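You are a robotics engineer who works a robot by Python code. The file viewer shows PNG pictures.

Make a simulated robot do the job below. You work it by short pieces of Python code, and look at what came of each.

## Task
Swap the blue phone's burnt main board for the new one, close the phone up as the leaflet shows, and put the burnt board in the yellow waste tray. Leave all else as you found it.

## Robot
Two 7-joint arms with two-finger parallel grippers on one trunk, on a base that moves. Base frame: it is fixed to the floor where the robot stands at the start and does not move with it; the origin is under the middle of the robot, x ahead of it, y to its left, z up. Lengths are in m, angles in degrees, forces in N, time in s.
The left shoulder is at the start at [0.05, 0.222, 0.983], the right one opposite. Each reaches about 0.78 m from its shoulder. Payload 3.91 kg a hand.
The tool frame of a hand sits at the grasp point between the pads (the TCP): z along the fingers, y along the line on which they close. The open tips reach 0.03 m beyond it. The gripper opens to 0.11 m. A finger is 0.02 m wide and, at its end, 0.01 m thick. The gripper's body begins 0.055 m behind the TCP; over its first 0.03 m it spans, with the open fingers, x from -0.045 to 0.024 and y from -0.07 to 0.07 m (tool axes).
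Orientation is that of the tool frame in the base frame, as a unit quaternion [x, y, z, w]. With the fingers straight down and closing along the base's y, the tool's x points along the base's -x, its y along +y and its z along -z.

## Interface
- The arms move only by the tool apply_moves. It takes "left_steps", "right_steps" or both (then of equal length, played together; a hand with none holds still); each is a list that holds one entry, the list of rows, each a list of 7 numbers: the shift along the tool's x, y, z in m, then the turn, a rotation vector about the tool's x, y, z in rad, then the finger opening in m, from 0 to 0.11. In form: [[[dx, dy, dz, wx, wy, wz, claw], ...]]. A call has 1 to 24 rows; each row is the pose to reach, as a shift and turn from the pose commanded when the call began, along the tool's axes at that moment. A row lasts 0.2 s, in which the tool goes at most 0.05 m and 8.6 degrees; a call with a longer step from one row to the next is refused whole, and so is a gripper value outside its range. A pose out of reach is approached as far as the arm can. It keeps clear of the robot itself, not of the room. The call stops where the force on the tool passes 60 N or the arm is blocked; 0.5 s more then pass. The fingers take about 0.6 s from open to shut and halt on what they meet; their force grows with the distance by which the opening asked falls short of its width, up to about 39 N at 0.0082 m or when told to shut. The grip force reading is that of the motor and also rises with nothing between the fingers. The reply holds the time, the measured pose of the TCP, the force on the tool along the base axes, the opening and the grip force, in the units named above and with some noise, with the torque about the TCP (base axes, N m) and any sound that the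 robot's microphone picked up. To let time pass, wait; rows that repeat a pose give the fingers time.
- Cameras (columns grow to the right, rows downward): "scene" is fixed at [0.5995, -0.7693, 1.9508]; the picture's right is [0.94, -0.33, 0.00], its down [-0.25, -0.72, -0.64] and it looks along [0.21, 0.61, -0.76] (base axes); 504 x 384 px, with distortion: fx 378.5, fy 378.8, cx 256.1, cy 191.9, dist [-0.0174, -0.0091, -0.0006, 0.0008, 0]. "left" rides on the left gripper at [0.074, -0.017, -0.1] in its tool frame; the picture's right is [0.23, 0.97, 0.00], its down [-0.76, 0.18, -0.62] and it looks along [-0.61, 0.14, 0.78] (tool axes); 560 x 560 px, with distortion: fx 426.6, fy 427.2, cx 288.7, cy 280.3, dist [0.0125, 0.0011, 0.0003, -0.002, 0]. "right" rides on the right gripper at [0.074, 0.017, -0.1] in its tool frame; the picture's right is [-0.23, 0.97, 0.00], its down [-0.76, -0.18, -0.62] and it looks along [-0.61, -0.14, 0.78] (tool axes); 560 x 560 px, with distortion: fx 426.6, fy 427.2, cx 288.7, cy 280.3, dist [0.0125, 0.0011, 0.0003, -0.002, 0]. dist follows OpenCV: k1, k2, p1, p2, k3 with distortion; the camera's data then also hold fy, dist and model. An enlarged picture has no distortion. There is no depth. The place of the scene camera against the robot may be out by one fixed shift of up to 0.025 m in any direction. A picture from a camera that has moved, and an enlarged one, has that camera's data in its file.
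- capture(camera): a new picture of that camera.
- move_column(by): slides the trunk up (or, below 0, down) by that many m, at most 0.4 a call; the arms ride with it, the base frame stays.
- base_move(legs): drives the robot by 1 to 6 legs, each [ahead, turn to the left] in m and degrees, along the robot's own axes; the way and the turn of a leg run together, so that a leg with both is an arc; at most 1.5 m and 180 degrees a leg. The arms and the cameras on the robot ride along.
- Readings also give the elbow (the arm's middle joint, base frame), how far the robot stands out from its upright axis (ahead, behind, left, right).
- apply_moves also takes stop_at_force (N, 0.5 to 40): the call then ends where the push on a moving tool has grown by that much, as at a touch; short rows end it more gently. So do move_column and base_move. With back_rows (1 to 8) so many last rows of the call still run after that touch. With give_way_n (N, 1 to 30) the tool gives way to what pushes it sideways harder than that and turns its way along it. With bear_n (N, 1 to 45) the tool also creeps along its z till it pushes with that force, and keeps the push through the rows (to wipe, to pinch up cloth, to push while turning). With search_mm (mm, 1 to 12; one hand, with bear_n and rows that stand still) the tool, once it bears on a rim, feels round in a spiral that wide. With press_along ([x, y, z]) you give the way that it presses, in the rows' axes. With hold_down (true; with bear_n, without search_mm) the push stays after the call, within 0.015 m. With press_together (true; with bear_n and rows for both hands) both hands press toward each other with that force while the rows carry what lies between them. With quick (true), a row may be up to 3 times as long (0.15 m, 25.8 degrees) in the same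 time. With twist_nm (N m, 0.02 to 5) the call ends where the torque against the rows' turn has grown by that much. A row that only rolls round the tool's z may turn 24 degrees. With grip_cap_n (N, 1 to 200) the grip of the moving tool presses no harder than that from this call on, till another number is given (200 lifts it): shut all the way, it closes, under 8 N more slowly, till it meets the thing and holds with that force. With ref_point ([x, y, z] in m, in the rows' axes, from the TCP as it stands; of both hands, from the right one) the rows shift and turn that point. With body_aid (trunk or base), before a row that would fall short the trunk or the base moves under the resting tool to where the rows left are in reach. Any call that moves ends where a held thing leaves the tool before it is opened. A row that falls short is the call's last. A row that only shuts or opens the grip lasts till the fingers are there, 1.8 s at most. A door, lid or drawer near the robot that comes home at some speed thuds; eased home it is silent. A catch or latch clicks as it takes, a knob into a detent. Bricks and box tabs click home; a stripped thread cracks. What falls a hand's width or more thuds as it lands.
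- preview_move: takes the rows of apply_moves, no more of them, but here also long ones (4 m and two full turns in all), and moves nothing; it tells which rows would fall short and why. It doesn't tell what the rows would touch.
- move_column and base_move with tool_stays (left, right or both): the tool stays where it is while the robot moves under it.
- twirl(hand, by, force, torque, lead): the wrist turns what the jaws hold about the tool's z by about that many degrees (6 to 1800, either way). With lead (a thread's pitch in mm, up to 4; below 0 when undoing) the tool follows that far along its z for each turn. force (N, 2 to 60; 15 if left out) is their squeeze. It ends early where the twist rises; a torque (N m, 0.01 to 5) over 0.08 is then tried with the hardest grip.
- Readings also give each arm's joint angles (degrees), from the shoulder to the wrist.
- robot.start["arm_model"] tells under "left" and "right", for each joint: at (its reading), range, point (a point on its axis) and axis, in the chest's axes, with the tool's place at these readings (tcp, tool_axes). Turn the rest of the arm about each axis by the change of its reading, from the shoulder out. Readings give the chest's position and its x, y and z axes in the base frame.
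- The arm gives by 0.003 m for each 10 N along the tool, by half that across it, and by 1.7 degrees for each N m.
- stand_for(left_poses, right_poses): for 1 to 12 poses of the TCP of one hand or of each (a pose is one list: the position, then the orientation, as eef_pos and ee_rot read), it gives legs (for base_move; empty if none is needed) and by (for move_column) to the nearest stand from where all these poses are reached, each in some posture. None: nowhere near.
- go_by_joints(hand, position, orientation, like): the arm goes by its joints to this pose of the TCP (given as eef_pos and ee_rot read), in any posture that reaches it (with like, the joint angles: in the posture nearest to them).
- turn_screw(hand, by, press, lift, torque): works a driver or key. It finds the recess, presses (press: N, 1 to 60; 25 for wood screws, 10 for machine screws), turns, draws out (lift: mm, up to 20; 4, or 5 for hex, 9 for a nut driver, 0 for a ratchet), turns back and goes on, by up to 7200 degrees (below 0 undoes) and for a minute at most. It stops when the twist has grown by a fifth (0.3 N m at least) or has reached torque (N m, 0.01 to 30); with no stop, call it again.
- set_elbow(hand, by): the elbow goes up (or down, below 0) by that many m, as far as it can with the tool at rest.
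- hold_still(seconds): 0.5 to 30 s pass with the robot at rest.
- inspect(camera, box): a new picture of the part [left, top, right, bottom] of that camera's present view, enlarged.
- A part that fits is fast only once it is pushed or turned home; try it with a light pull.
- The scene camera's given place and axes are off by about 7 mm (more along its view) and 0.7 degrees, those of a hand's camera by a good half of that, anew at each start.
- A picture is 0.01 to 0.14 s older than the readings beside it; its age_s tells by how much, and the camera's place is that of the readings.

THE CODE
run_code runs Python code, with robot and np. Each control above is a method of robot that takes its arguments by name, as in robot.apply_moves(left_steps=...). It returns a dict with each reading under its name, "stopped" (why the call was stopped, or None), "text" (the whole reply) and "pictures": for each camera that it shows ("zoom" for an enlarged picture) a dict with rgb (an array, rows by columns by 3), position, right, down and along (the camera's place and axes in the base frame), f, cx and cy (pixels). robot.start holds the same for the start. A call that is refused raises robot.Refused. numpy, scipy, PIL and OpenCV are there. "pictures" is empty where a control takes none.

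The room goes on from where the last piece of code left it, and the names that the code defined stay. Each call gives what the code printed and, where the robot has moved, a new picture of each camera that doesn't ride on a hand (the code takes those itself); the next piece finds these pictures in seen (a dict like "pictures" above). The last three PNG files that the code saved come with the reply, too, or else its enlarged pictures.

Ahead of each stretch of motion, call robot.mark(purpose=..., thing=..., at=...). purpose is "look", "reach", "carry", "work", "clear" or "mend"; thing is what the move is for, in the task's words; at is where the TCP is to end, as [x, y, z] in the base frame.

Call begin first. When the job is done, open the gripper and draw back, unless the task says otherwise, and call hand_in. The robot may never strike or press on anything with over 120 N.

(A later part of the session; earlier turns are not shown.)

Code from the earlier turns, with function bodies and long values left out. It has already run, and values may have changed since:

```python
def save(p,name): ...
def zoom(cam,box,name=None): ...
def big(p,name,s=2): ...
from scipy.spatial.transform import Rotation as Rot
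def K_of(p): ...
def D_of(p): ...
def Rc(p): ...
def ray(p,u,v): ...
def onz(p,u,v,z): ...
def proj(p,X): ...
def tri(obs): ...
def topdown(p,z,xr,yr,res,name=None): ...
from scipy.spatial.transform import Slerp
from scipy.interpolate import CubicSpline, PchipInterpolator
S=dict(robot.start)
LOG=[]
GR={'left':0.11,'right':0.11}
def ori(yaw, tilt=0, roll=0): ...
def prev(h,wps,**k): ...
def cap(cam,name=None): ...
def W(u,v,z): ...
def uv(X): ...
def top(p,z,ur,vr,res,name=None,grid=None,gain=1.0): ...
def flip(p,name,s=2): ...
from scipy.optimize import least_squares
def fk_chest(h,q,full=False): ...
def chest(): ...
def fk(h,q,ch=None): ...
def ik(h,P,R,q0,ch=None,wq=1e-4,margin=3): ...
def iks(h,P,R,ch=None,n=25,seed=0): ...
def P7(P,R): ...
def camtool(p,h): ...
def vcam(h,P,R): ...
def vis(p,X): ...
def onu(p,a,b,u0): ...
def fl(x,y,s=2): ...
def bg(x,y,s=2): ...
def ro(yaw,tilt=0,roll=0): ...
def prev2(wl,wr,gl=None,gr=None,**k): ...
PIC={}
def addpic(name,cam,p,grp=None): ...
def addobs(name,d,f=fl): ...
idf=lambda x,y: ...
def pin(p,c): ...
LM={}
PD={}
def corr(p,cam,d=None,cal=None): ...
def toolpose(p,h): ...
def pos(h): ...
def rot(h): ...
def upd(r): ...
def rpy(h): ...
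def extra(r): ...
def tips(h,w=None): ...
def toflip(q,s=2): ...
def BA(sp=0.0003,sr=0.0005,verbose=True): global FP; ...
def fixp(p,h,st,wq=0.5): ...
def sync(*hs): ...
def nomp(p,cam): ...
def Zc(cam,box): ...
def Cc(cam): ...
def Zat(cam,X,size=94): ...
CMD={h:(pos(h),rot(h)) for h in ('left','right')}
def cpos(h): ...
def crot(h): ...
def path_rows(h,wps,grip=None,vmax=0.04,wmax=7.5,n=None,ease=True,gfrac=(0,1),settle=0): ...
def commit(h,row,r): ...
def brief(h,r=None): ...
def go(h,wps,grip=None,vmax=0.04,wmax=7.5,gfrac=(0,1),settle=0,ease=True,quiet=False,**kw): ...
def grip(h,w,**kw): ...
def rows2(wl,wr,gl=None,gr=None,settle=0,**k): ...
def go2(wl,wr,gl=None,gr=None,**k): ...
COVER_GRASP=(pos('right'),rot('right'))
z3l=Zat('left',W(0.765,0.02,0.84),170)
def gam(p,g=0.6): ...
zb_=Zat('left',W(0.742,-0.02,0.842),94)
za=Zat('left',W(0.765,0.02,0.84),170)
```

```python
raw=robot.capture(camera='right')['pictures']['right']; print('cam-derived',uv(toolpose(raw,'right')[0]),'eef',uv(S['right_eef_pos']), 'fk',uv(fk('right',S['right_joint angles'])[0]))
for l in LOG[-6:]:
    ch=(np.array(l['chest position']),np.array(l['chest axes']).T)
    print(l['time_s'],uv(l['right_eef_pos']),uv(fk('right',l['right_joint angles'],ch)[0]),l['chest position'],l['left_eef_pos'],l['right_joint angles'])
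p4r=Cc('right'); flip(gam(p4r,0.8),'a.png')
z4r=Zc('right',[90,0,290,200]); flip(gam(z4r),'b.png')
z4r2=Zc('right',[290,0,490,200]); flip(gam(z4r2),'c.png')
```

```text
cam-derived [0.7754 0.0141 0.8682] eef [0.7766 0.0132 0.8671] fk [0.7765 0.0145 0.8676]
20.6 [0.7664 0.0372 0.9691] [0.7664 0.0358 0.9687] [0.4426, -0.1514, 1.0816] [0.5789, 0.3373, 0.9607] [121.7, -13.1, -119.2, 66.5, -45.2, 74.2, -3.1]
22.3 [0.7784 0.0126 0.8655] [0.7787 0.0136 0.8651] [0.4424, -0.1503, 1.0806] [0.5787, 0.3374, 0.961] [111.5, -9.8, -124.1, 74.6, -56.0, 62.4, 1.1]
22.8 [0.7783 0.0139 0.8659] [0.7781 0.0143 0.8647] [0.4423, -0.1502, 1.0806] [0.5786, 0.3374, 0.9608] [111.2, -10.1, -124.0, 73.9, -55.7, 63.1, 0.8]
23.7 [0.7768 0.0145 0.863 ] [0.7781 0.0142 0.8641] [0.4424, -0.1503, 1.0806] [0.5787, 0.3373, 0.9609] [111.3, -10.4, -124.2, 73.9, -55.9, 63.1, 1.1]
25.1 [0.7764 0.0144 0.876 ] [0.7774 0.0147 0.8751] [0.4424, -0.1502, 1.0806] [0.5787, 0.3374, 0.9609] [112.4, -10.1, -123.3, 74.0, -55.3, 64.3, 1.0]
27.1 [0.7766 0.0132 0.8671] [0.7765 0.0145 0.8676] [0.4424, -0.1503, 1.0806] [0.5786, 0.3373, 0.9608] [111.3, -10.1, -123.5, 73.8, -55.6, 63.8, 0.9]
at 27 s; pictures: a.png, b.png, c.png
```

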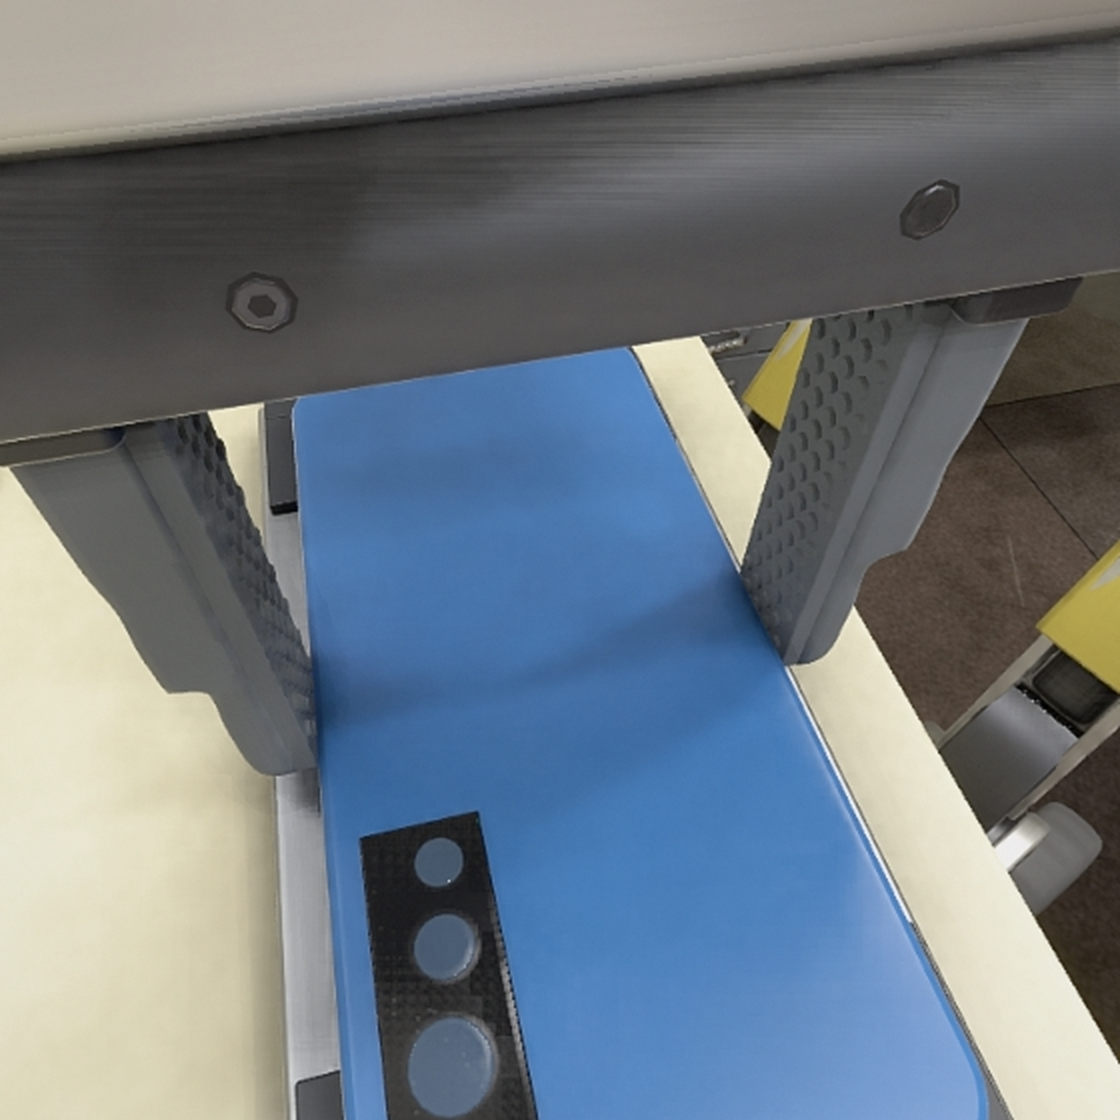

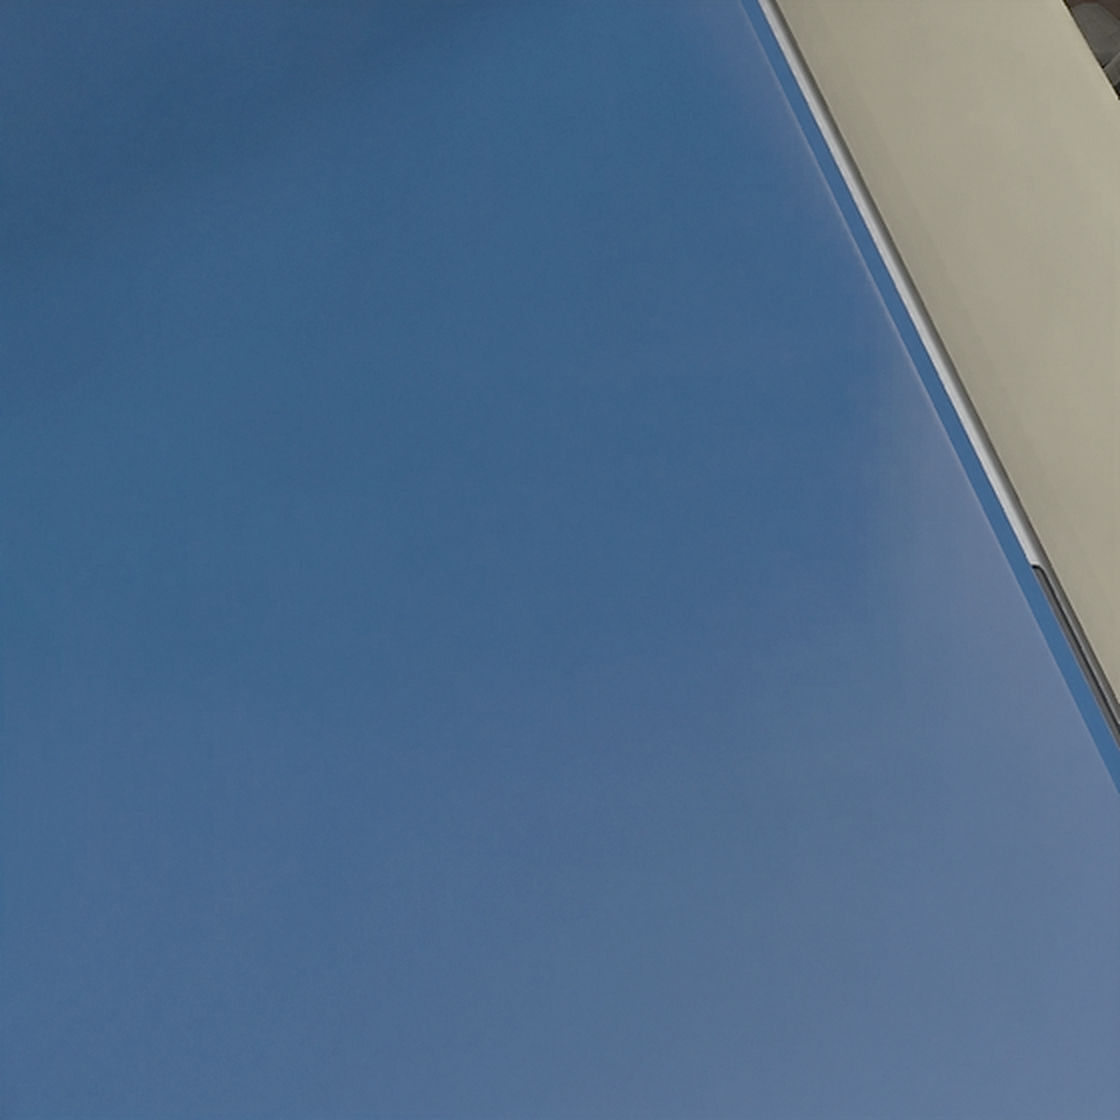

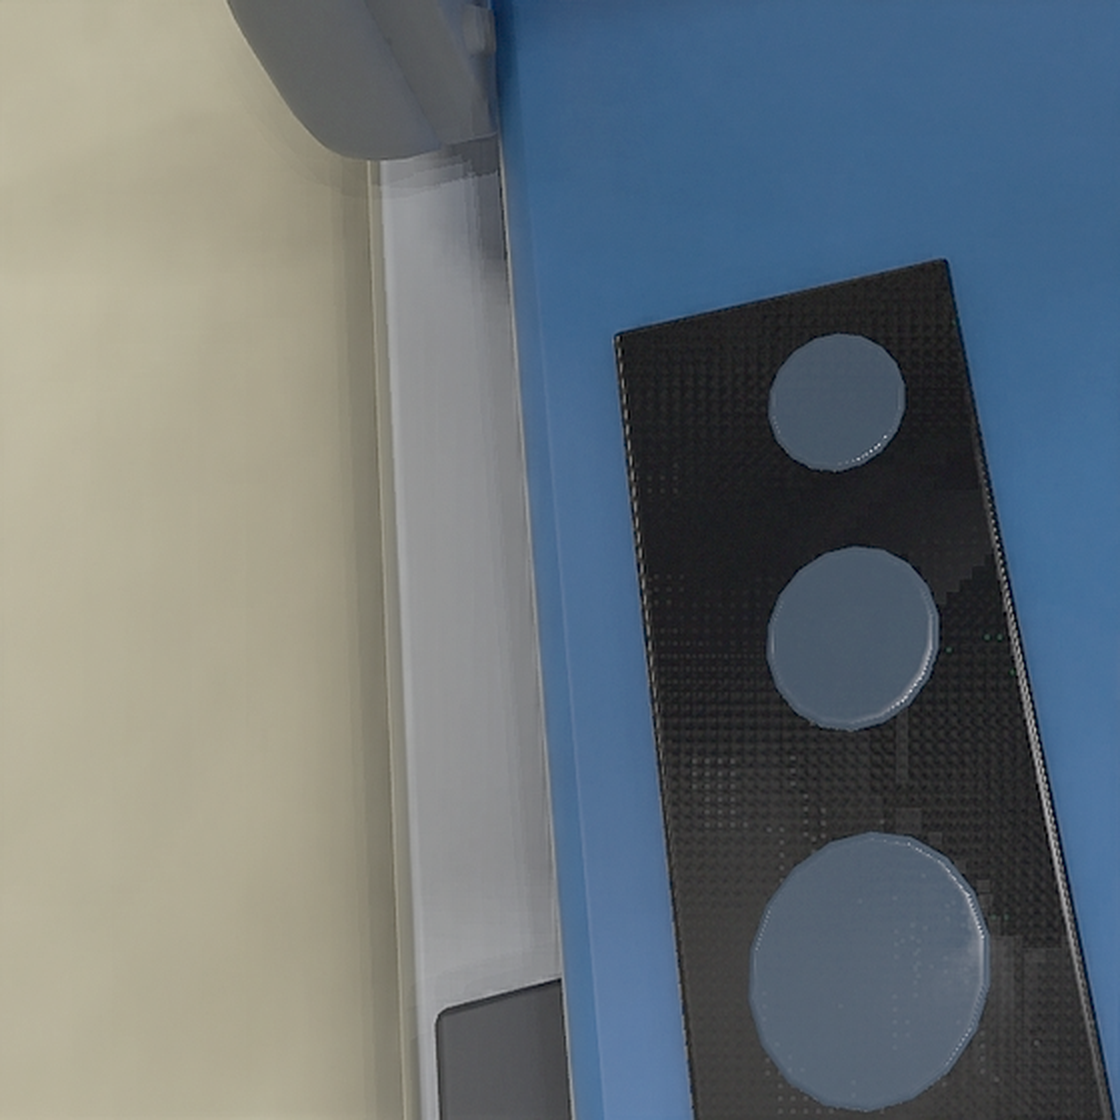

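```python
import time
def K(n): c,p,g=PIC[n]; return corr(p,c,PD.get(g))
def pose_fit(obs,sp=0.002,sr=0.003,sig=1.0):
    # obs: (pic, X, u, v), pics share one camera pose error; returns d (6)
    def f(d):
        o=[]
        for p,X,u,v in obs:
            q=shift(p,d); dist=np.linalg.norm(X-q['position'])
            o.append((pin(q,Rc(q)@(X-q['position']))-[u,v])*dist/p['f']/(sig*1e-4))
        return np.concatenate(o+[d[:3]/sp,d[3:]/sr])
    s=least_squares(f,np.zeros(6),x_scale=1e-3,loss='soft_l1',f_scale=1.5); return s.x,s.fun[:-6].reshape(-1,2)*sig*0.1
def shift(p,d):
    A=Rc(p)@Rot.from_rotvec(d[3:]).as_matrix().T; q=dict(p); q.update(position=p['position']+d[:3],right=A[0],down=A[1],along=A[2]); return q
for n,pp,xy in [('Bfl',K('z1r'),(237,989)),('Bnl',K('z1r'),(891,815)),('Bfr',K('z1r'),(177,295)),('Bnr',K('z1r'),(684,193))]:
    print(n,uv(onz(pp,*fl(*xy),0.8325)))
for n,a,b in [('Bnl',(891,815),(244,561)),('Bnr',(684,193),(790,917))]:
    X,e=tri([(K('z1r'),*fl(*a)),(K('zF'),*fl(*b))]); print(n,uv(X),e)
d,r_=pose_fit([(z4r2,LM[k],*fl(*xy)) for k,xy in dict(camTR=(615,335),camBR=(946,260),L1=(869,971),L2=(853,638),L3=(837,402)).items()],sr=0.005); print(uv(d[:3]),np.degrees(d[3:]),r_)
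for zb in (0.8325,0.8295):
  print(zb,uv(onz(shift(z4r2,d),*fl(437,1015),zb)),uv(onz(shift(z4r,d),*fl(1041,566),zb)),uv(onz(shift(p4r,d),*fl(270,505),zb)))
```

```text
Bfl [0.8224 0.0661 0.8325]
Bnl [0.7324 0.066  0.8325]
Bfr [ 0.8226 -0.0416  0.8325]
Bnr [ 0.7324 -0.0417  0.8325]
Bnl [0.7325 0.0663 0.8333] [0.0002, 0.0002]
Bnr [ 0.7325 -0.0404  0.8337] [0.0005, 0.0005]
[ 0.0006  0.0004 -0.002 ] [ 0.0704 -0.0633  0.1326] [[ 0.0541  0.0247]
 [-0.0128 -0.0415]
 [-0.0357  0.0276]
 [ 0.0031  0.0069]
 [-0.0028 -0.0259]]
0.8325 [0.8235 0.0669 0.8325] [0.734  0.0665 0.8325] [ 0.8238 -0.0396  0.8325]
0.8295 [0.8241 0.0663 0.8295] [0.7326 0.0659 0.8295] [ 0.8244 -0.0426  0.8295]
at 27 s; pictures: none, as the robot has not moved
```

```python
def mm(a,b,c): return W(a,b,c)*1e-3
c0=cpos('right')
go('right',[(c0+mm(1.3,0,0.4),None),(c0+mm(1.3,0,-4),None)],vmax=0.0012,ease=False,stop_at_force=8)
za=Zat('left',W(0.765,0.02,0.84),170); flip(gam(za),'a.png')
p5r=Cc('right'); flip(gam(p5r,0.8),'b.png')
print(uv(fk('right',S['right_joint angles'])[0]))
```

```text
right t 28.3 uvz [0.7783 0.0125 0.865 ] err [ 0.4 -0.6  1.9] ytr [-89.75   0.33  -0.06] F [-0.2 -0.6  1.6] w 0.078 ff 23.3 J [ 111  -10 -124   74  -56   64    1] stop None
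[0.7782 0.0139 0.864 ]
at 28 s; pictures: scene, a.png, b.png
```

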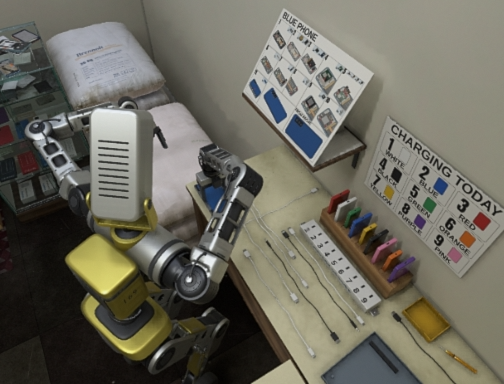

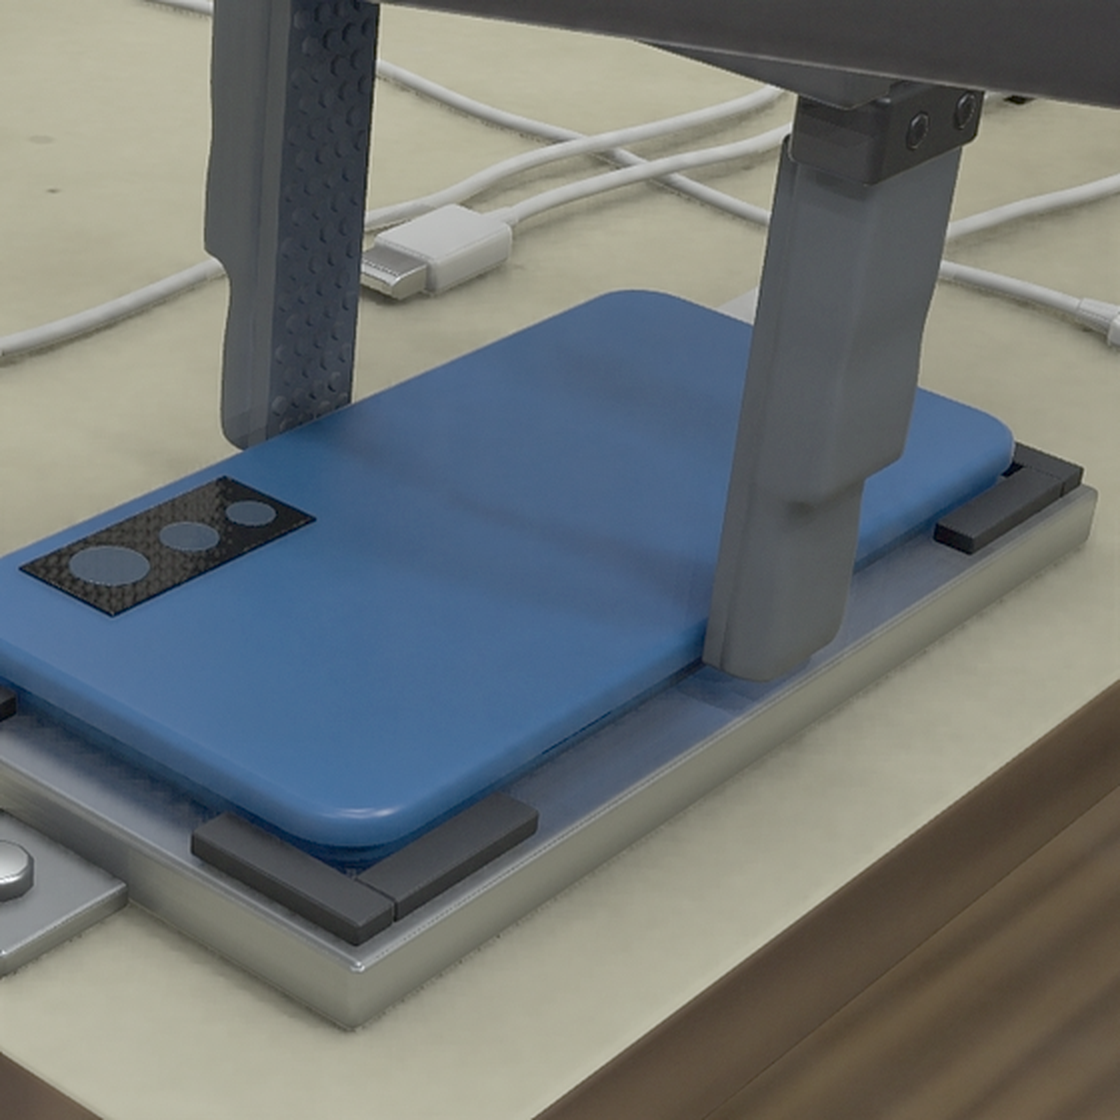

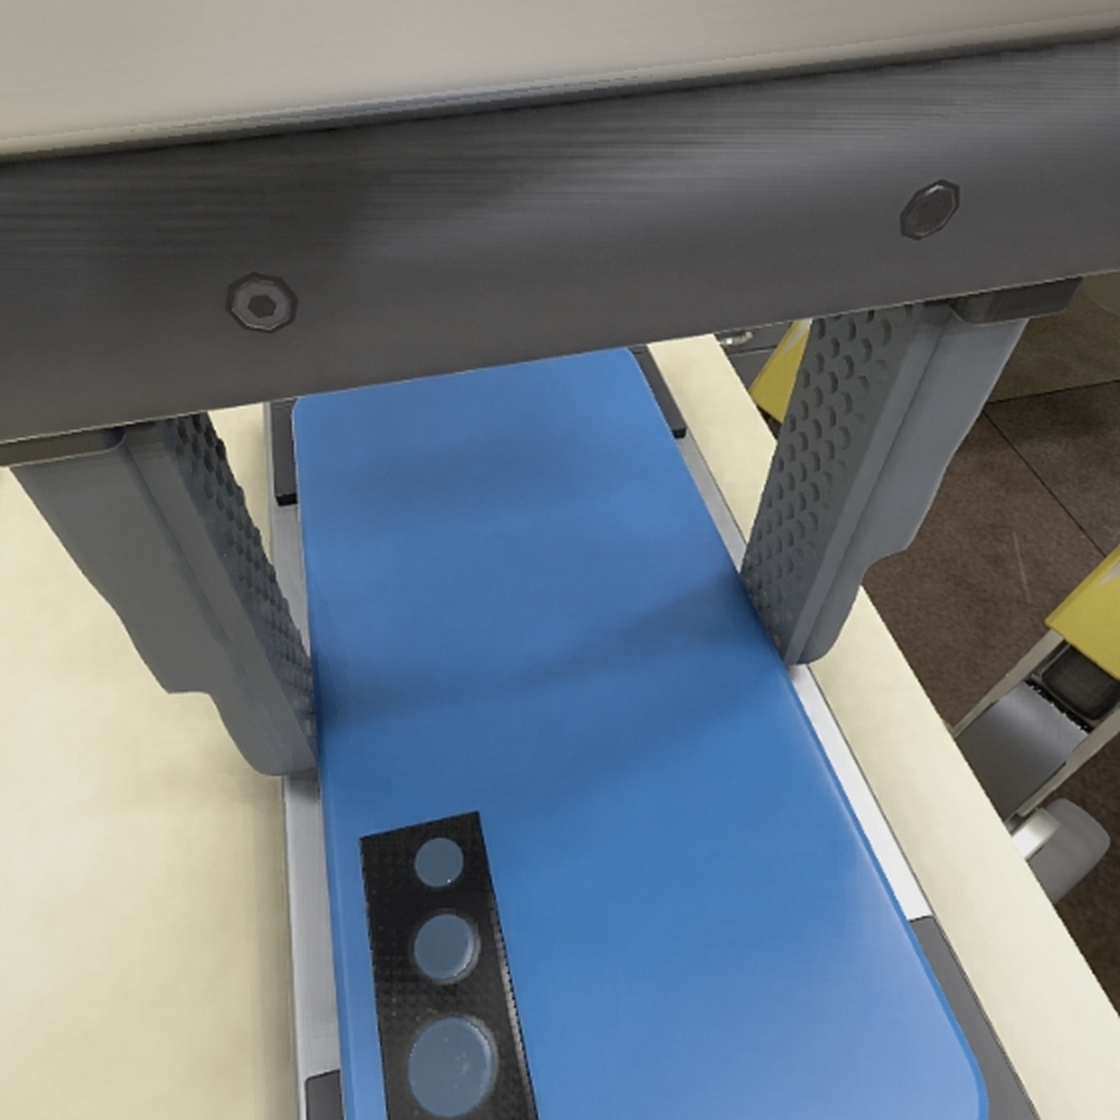

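```python
robot.mark(purpose='work',thing='pull the back cover off',at=list(W(0.7775,0.0127,0.88)))
c0=cpos('right'); r0=crot('right'); NEST=(c0.copy(),r0)
r=go('right',[(c0,Rot.from_euler('z',3.0,degrees=True)*r0)],wmax=1.0,ease=False,grip_cap_n=33)
print(S['right_moment'])
za=Zat('left',W(0.765,0.02,0.84),170); flip(gam(za),'a.png')
```

```text
right t 29.2 uvz [0.7778 0.0126 0.8648] err [-0.1 -0.5  1.7] ytr [-88.94   0.29   0.14] F [-3.8  1.6  1.3] w 0.0779 ff 30.8 J [ 111  -10 -124   74  -56   63    0] stop None
  > heard: pop
[-0.02, -0.01, -1.03]
at 29 s; pictures: scene, a.png
```

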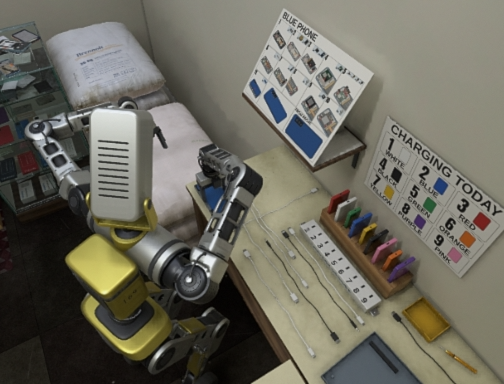

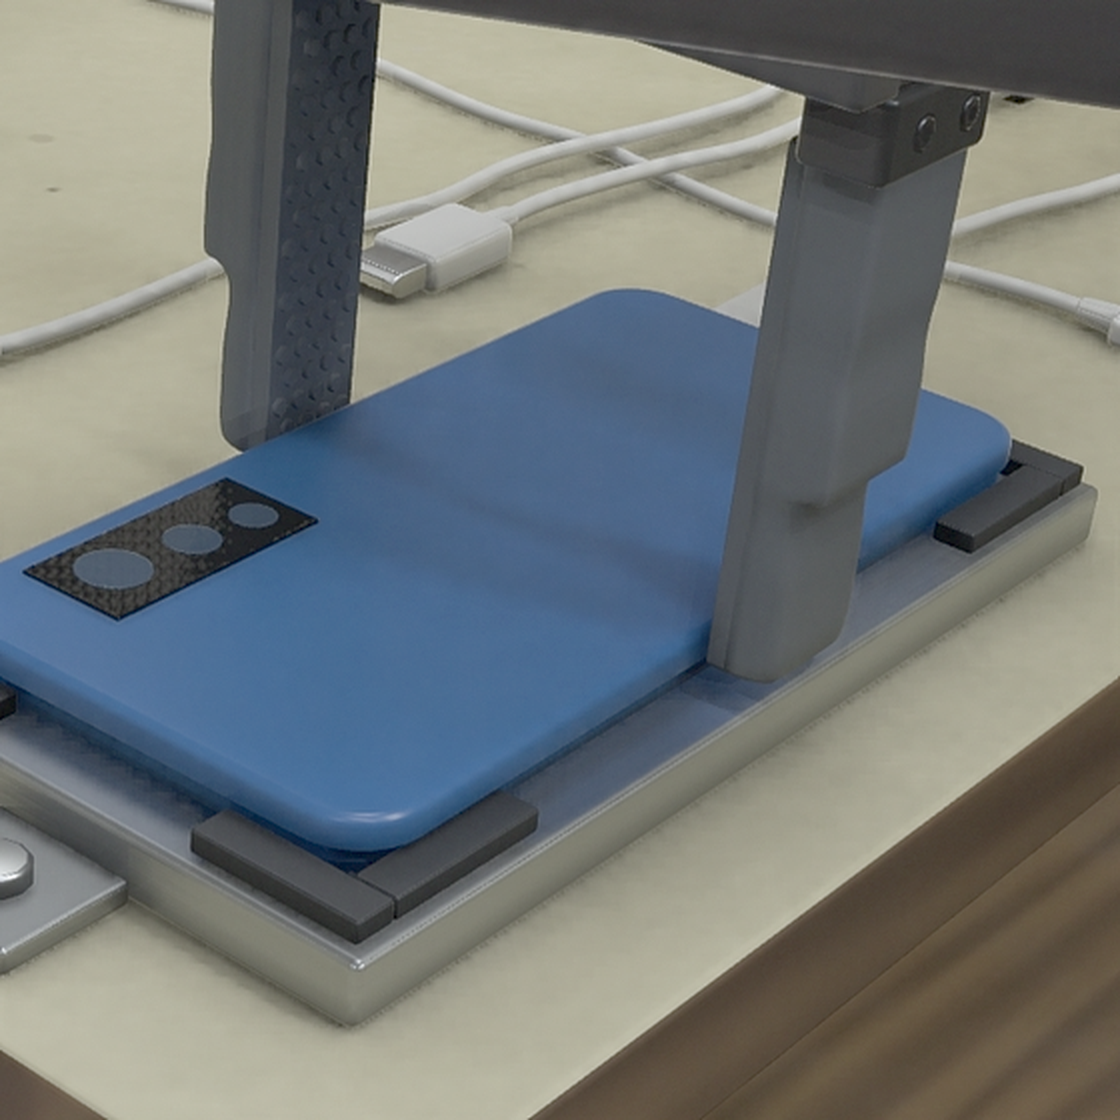

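```python
c0,r0=NEST
r1=Rot.from_euler('z',0.1,degrees=True)*r0
go('right',[(c0+mm(0,0,2.0),r1,0.001),(c0+mm(0,0,12),r1,0.003)],wmax=1.5,ease=False,stop_at_force=12)
print(S['right_moment'])
za=Zat('left',W(0.765,0.03,0.84),190); flip(gam(za),'a.png')
```

```text
right t 30.8 uvz [0.7785 0.0133 0.876 ] err [0.7 0.2 0.9] ytr [-89.64   0.18   0.16] F [-0.9 -0.4  0.1] w 0.0779 ff 30.9 J [ 112  -10 -123   74  -56   64    1] stop None
[-0.01, 0.01, 0.01]
at 31 s; pictures: scene, a.png
```

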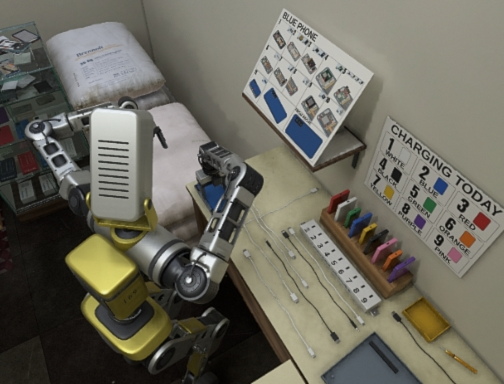

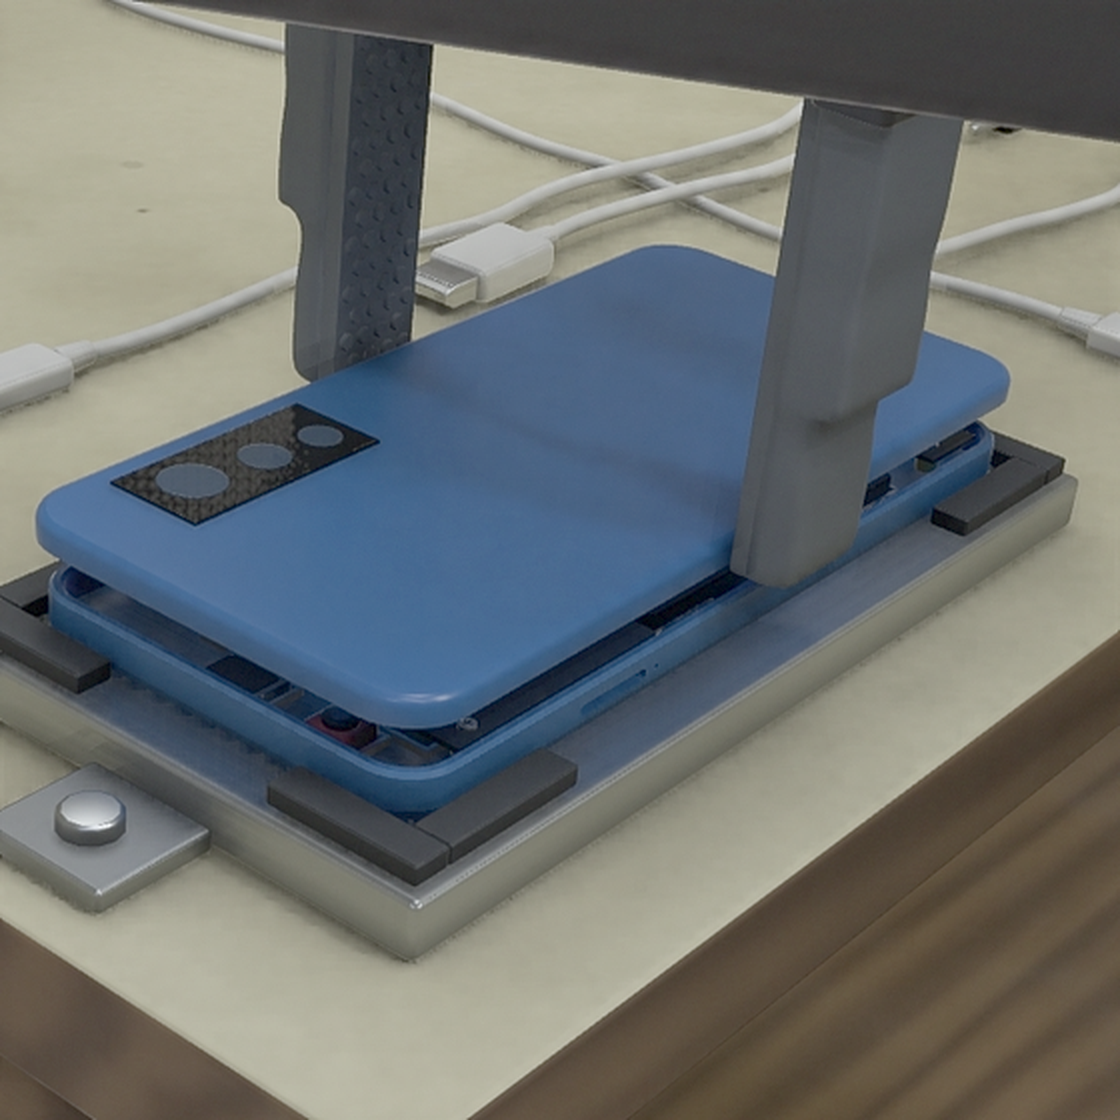

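```python
wr=[(W(0.785,0.0,0.91),ro(-90)),(W(0.85,-0.25,0.945),ro(-115)),(W(0.82,-0.58,0.945),ro(-150)),(W(0.58,-0.76,0.895),ro(-180)),(W(0.575,-0.76,0.868),ro(-180))]
pv=prev('right',wr,vmax=0.047)
if 'every row' in pv['text']:
    robot.mark(purpose='carry',thing='back cover',at=list(W(0.575,-0.76,0.85)))
    go('right',wr,vmax=0.047)
    p6r=Cc('right'); flip(p6r,'c.png',1)
    z6l=Zat('left',W(0.777,0.04,0.836),150); flip(gam(z6l),'a.png')
    z6s=Zat('scene',W(0.777,0.015,0.836),84); big(gam(z6s),'b.png')
```

```text
24 right hand would fall short: row 21, 22, 23, 24 (row 21: joint 2, 6 at its end (1 is at the shoulder); short by 0.044 m and 4.0 degrees; another posture of the arm reaches the last pose; with body_aid the robot looks for a place from which the rows are in reach)
at 31 s; pictures: scene
```

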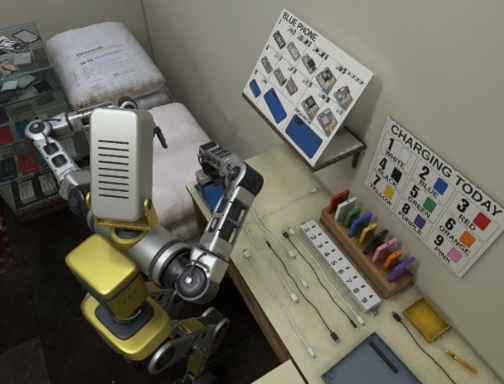

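```python
def cw(e,yaw): return [(W(0.785,0.0,0.905),ro(-90)),(W(0.85,-0.25,0.935),ro(-110)),(W(0.84,-0.58,0.935),ro(-90+(yaw+90)*0.7)),(W(e[0]+0.005,e[1],0.895),ro(yaw)),(W(e[0],e[1],0.868),ro(yaw))]
for e,yaw in [((0.635,-0.80),-90),((0.635,-0.85),-120),((0.60,-0.87),-180),((0.62,-0.82),-135),((0.635,-0.74),-120)]:
    print(e,yaw); prev('right',cw(e,yaw),vmax=0.047)
```

```text
(0.635, -0.8) -90
24 right hand would fall short: row 24 (row 24: joint 2, 6 at its end (1 is at the shoulder); short by 0.023 m and 0.0 degrees; another posture of the arm reaches the last pose; with body_aid the robot looks for a place from which the rows are in reach)
(0.635, -0.85) -120
24 every row is in reach
(0.6, -0.87) -180
24 every row is in reach
(0.62, -0.82) -135
24 right hand would fall short: row 24 (row 24: joint 2, 6 at its end (1 is at the shoulder); short by 0.024 m and 0.0 degrees; another posture of the arm reaches the last pose; with body_aid the robot looks for a place from which the rows are in reach)
(0.635, -0.74) -120
24 right hand would fall short: row 22, 23, 24 (row 22: joint 2 at its end (1 is at the shoulder); short by 0.019 m and 1.0 degrees; another posture of the arm reaches the last pose; with body_aid the robot looks for a place from which the rows are in reach)
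at 31 s; pictures: scene
```

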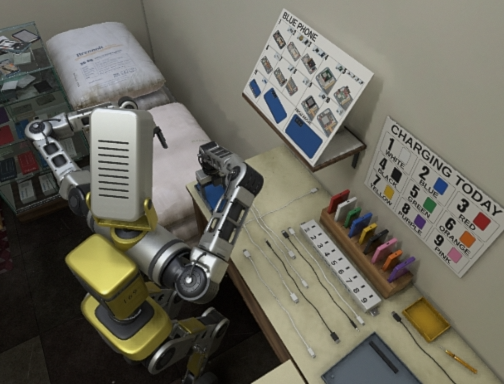

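```python
wr=cw((0.603,-0.862),-180)
pv=prev('right',wr,vmax=0.047)
if 'every row' in pv['text']:
    robot.mark(purpose='carry',thing='back cover',at=list(W(0.603,-0.862,0.85)))
    rows=path_rows('right',wr,vmax=0.047)
    if len(rows)>24:
        r=upd(robot.apply_moves(right_steps=[rows[:24]])); commit('right',rows[23],r); go('right',[wr[-1]])
    else: go('right',wr,vmax=0.047)
    p6r=Cc('right'); flip(p6r,'c.png',1)
    z6l=Zat('left',W(0.777,0.04,0.836),150); flip(gam(z6l),'a.png')
    z6s=Zat('scene',W(0.777,0.015,0.836),84); big(gam(z6s),'b.png')
```

```text
24 every row is in reach
right t 37.7 uvz [ 0.6046 -0.8628  0.8654] err [ 1.6 -0.8 -2.6] ytr [-179.86   -0.64   -0.19] F [-0.3  0.2 -0.4] w 0.0779 ff 30.7 J [ 93 147 -94  87 -92  88 -38] stop None
at 38 s; pictures: scene, c.png, a.png, b.png
```

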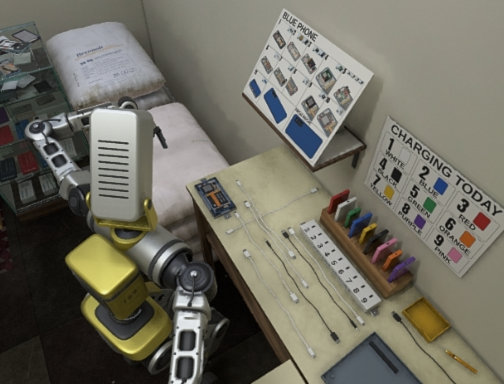

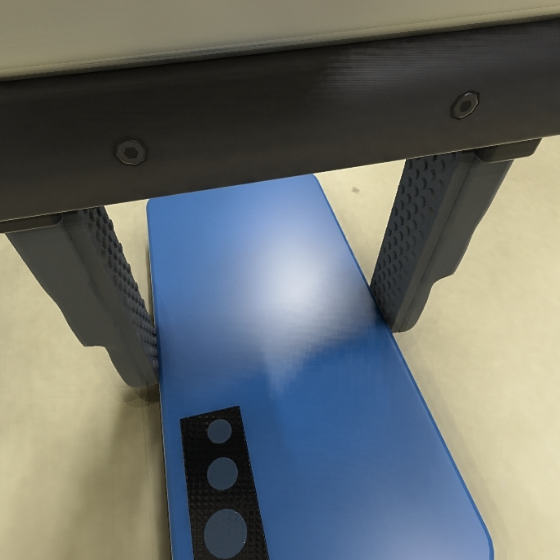

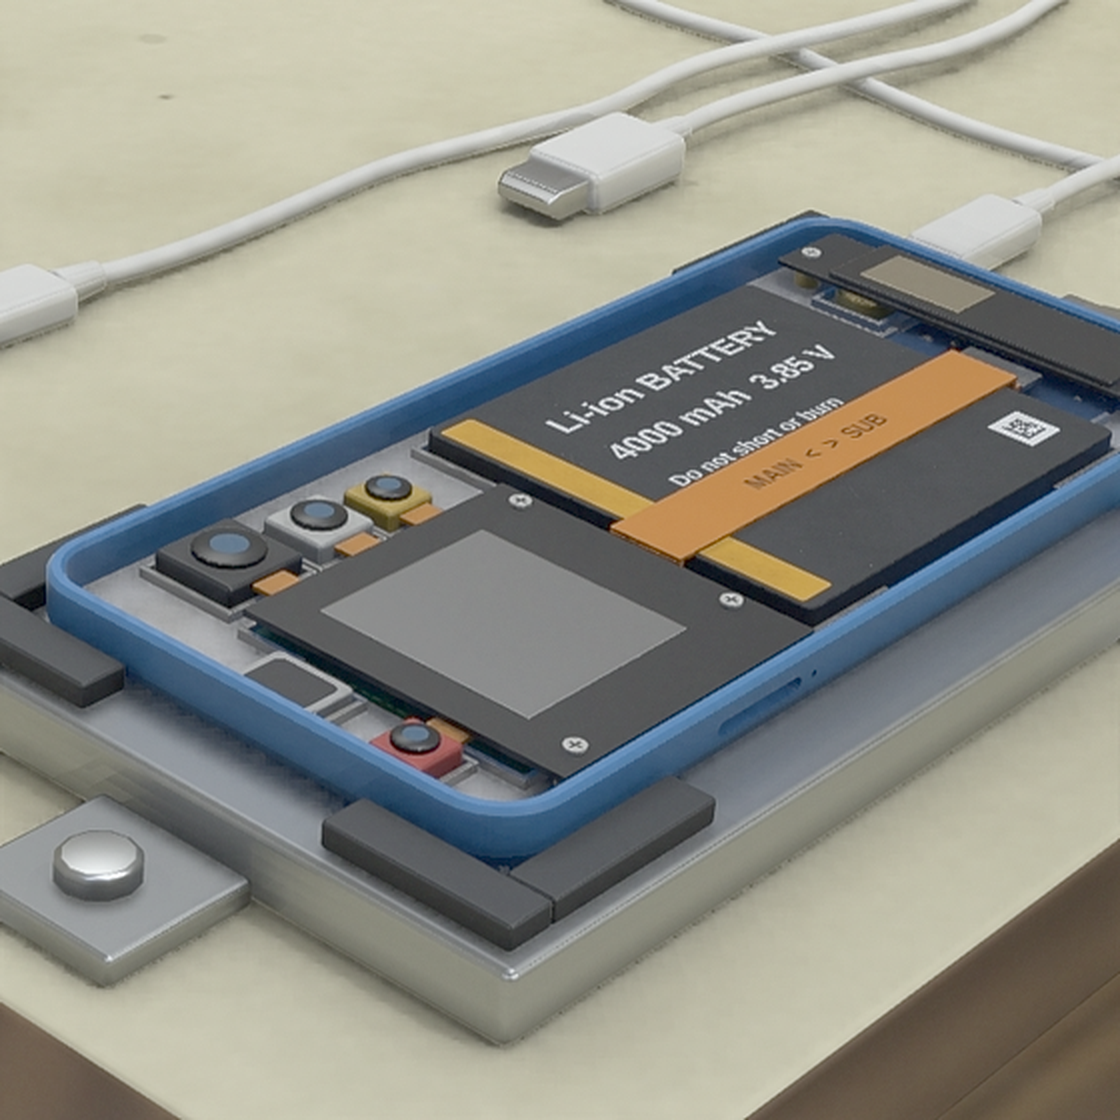

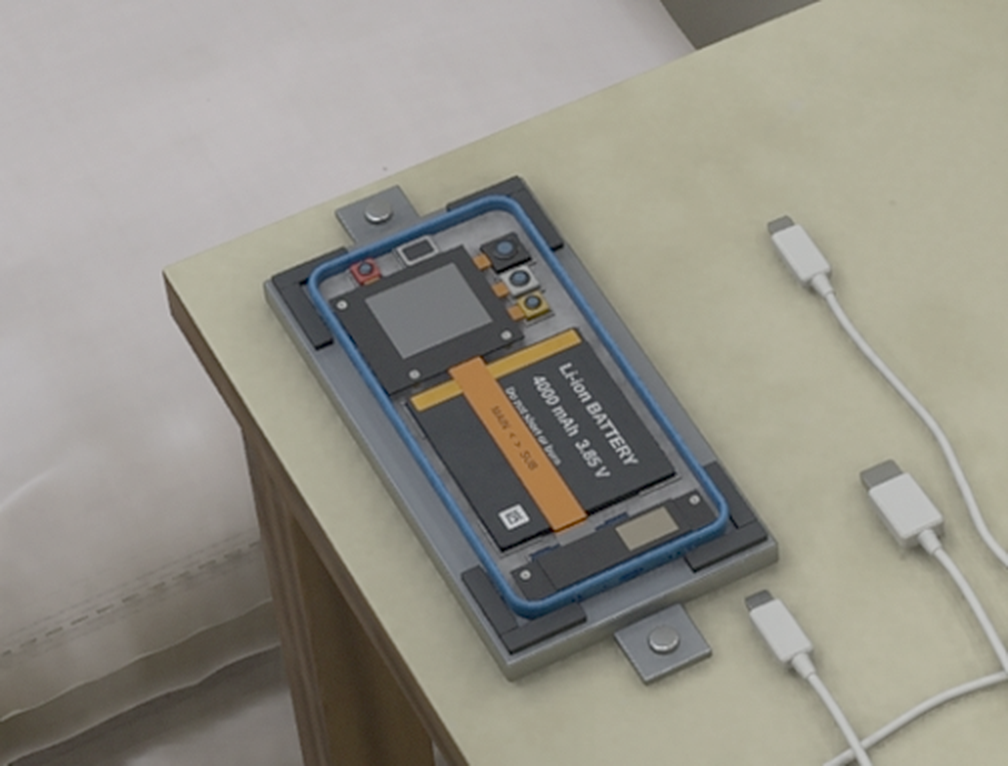

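```python
go('right',[(cpos('right')-[0,0,0.022],None)],vmax=0.003,ease=False,stop_at_force=3)
print(uv(fk('right',S['right_joint angles'])[0]),S['right_moment'])
z7=Zat('right',pos('right')+rot('right').apply([0.005,0.04,0.03]),140); flip(gam(z7),'c.png',1)
z6a=Zat('left',W(0.79,0.06,0.836),94); flip(gam(z6a),'a.png')
z6b=Zat('left',W(0.777,-0.035,0.836),94); flip(gam(z6b),'b.png')
```

```text
CMD reset right
right t 39.6 uvz [ 0.6028 -0.8601  0.85  ] err [0. 0. 0.] ytr [-179.9    -0.72   -0.13] F [0.5 0.5 0. ] w 0.0779 ff 30.6 J [ 94 147 -96  87 -93  86 -38] stop stopped in row 7 (right hand): the force on the tool changed by as much as was asked; the commanded pose now lies on the row's line, as far along as the tool got
  > stopped in row 7 (right hand): the force on the tool changed by as much as was asked; the commanded pose now lies on the row's line, as far along as the tool got
[ 0.6029 -0.8614  0.8509] [0.01, -0.01, 0.0]
at 40 s; pictures: scene, c.png, a.png, b.png
```

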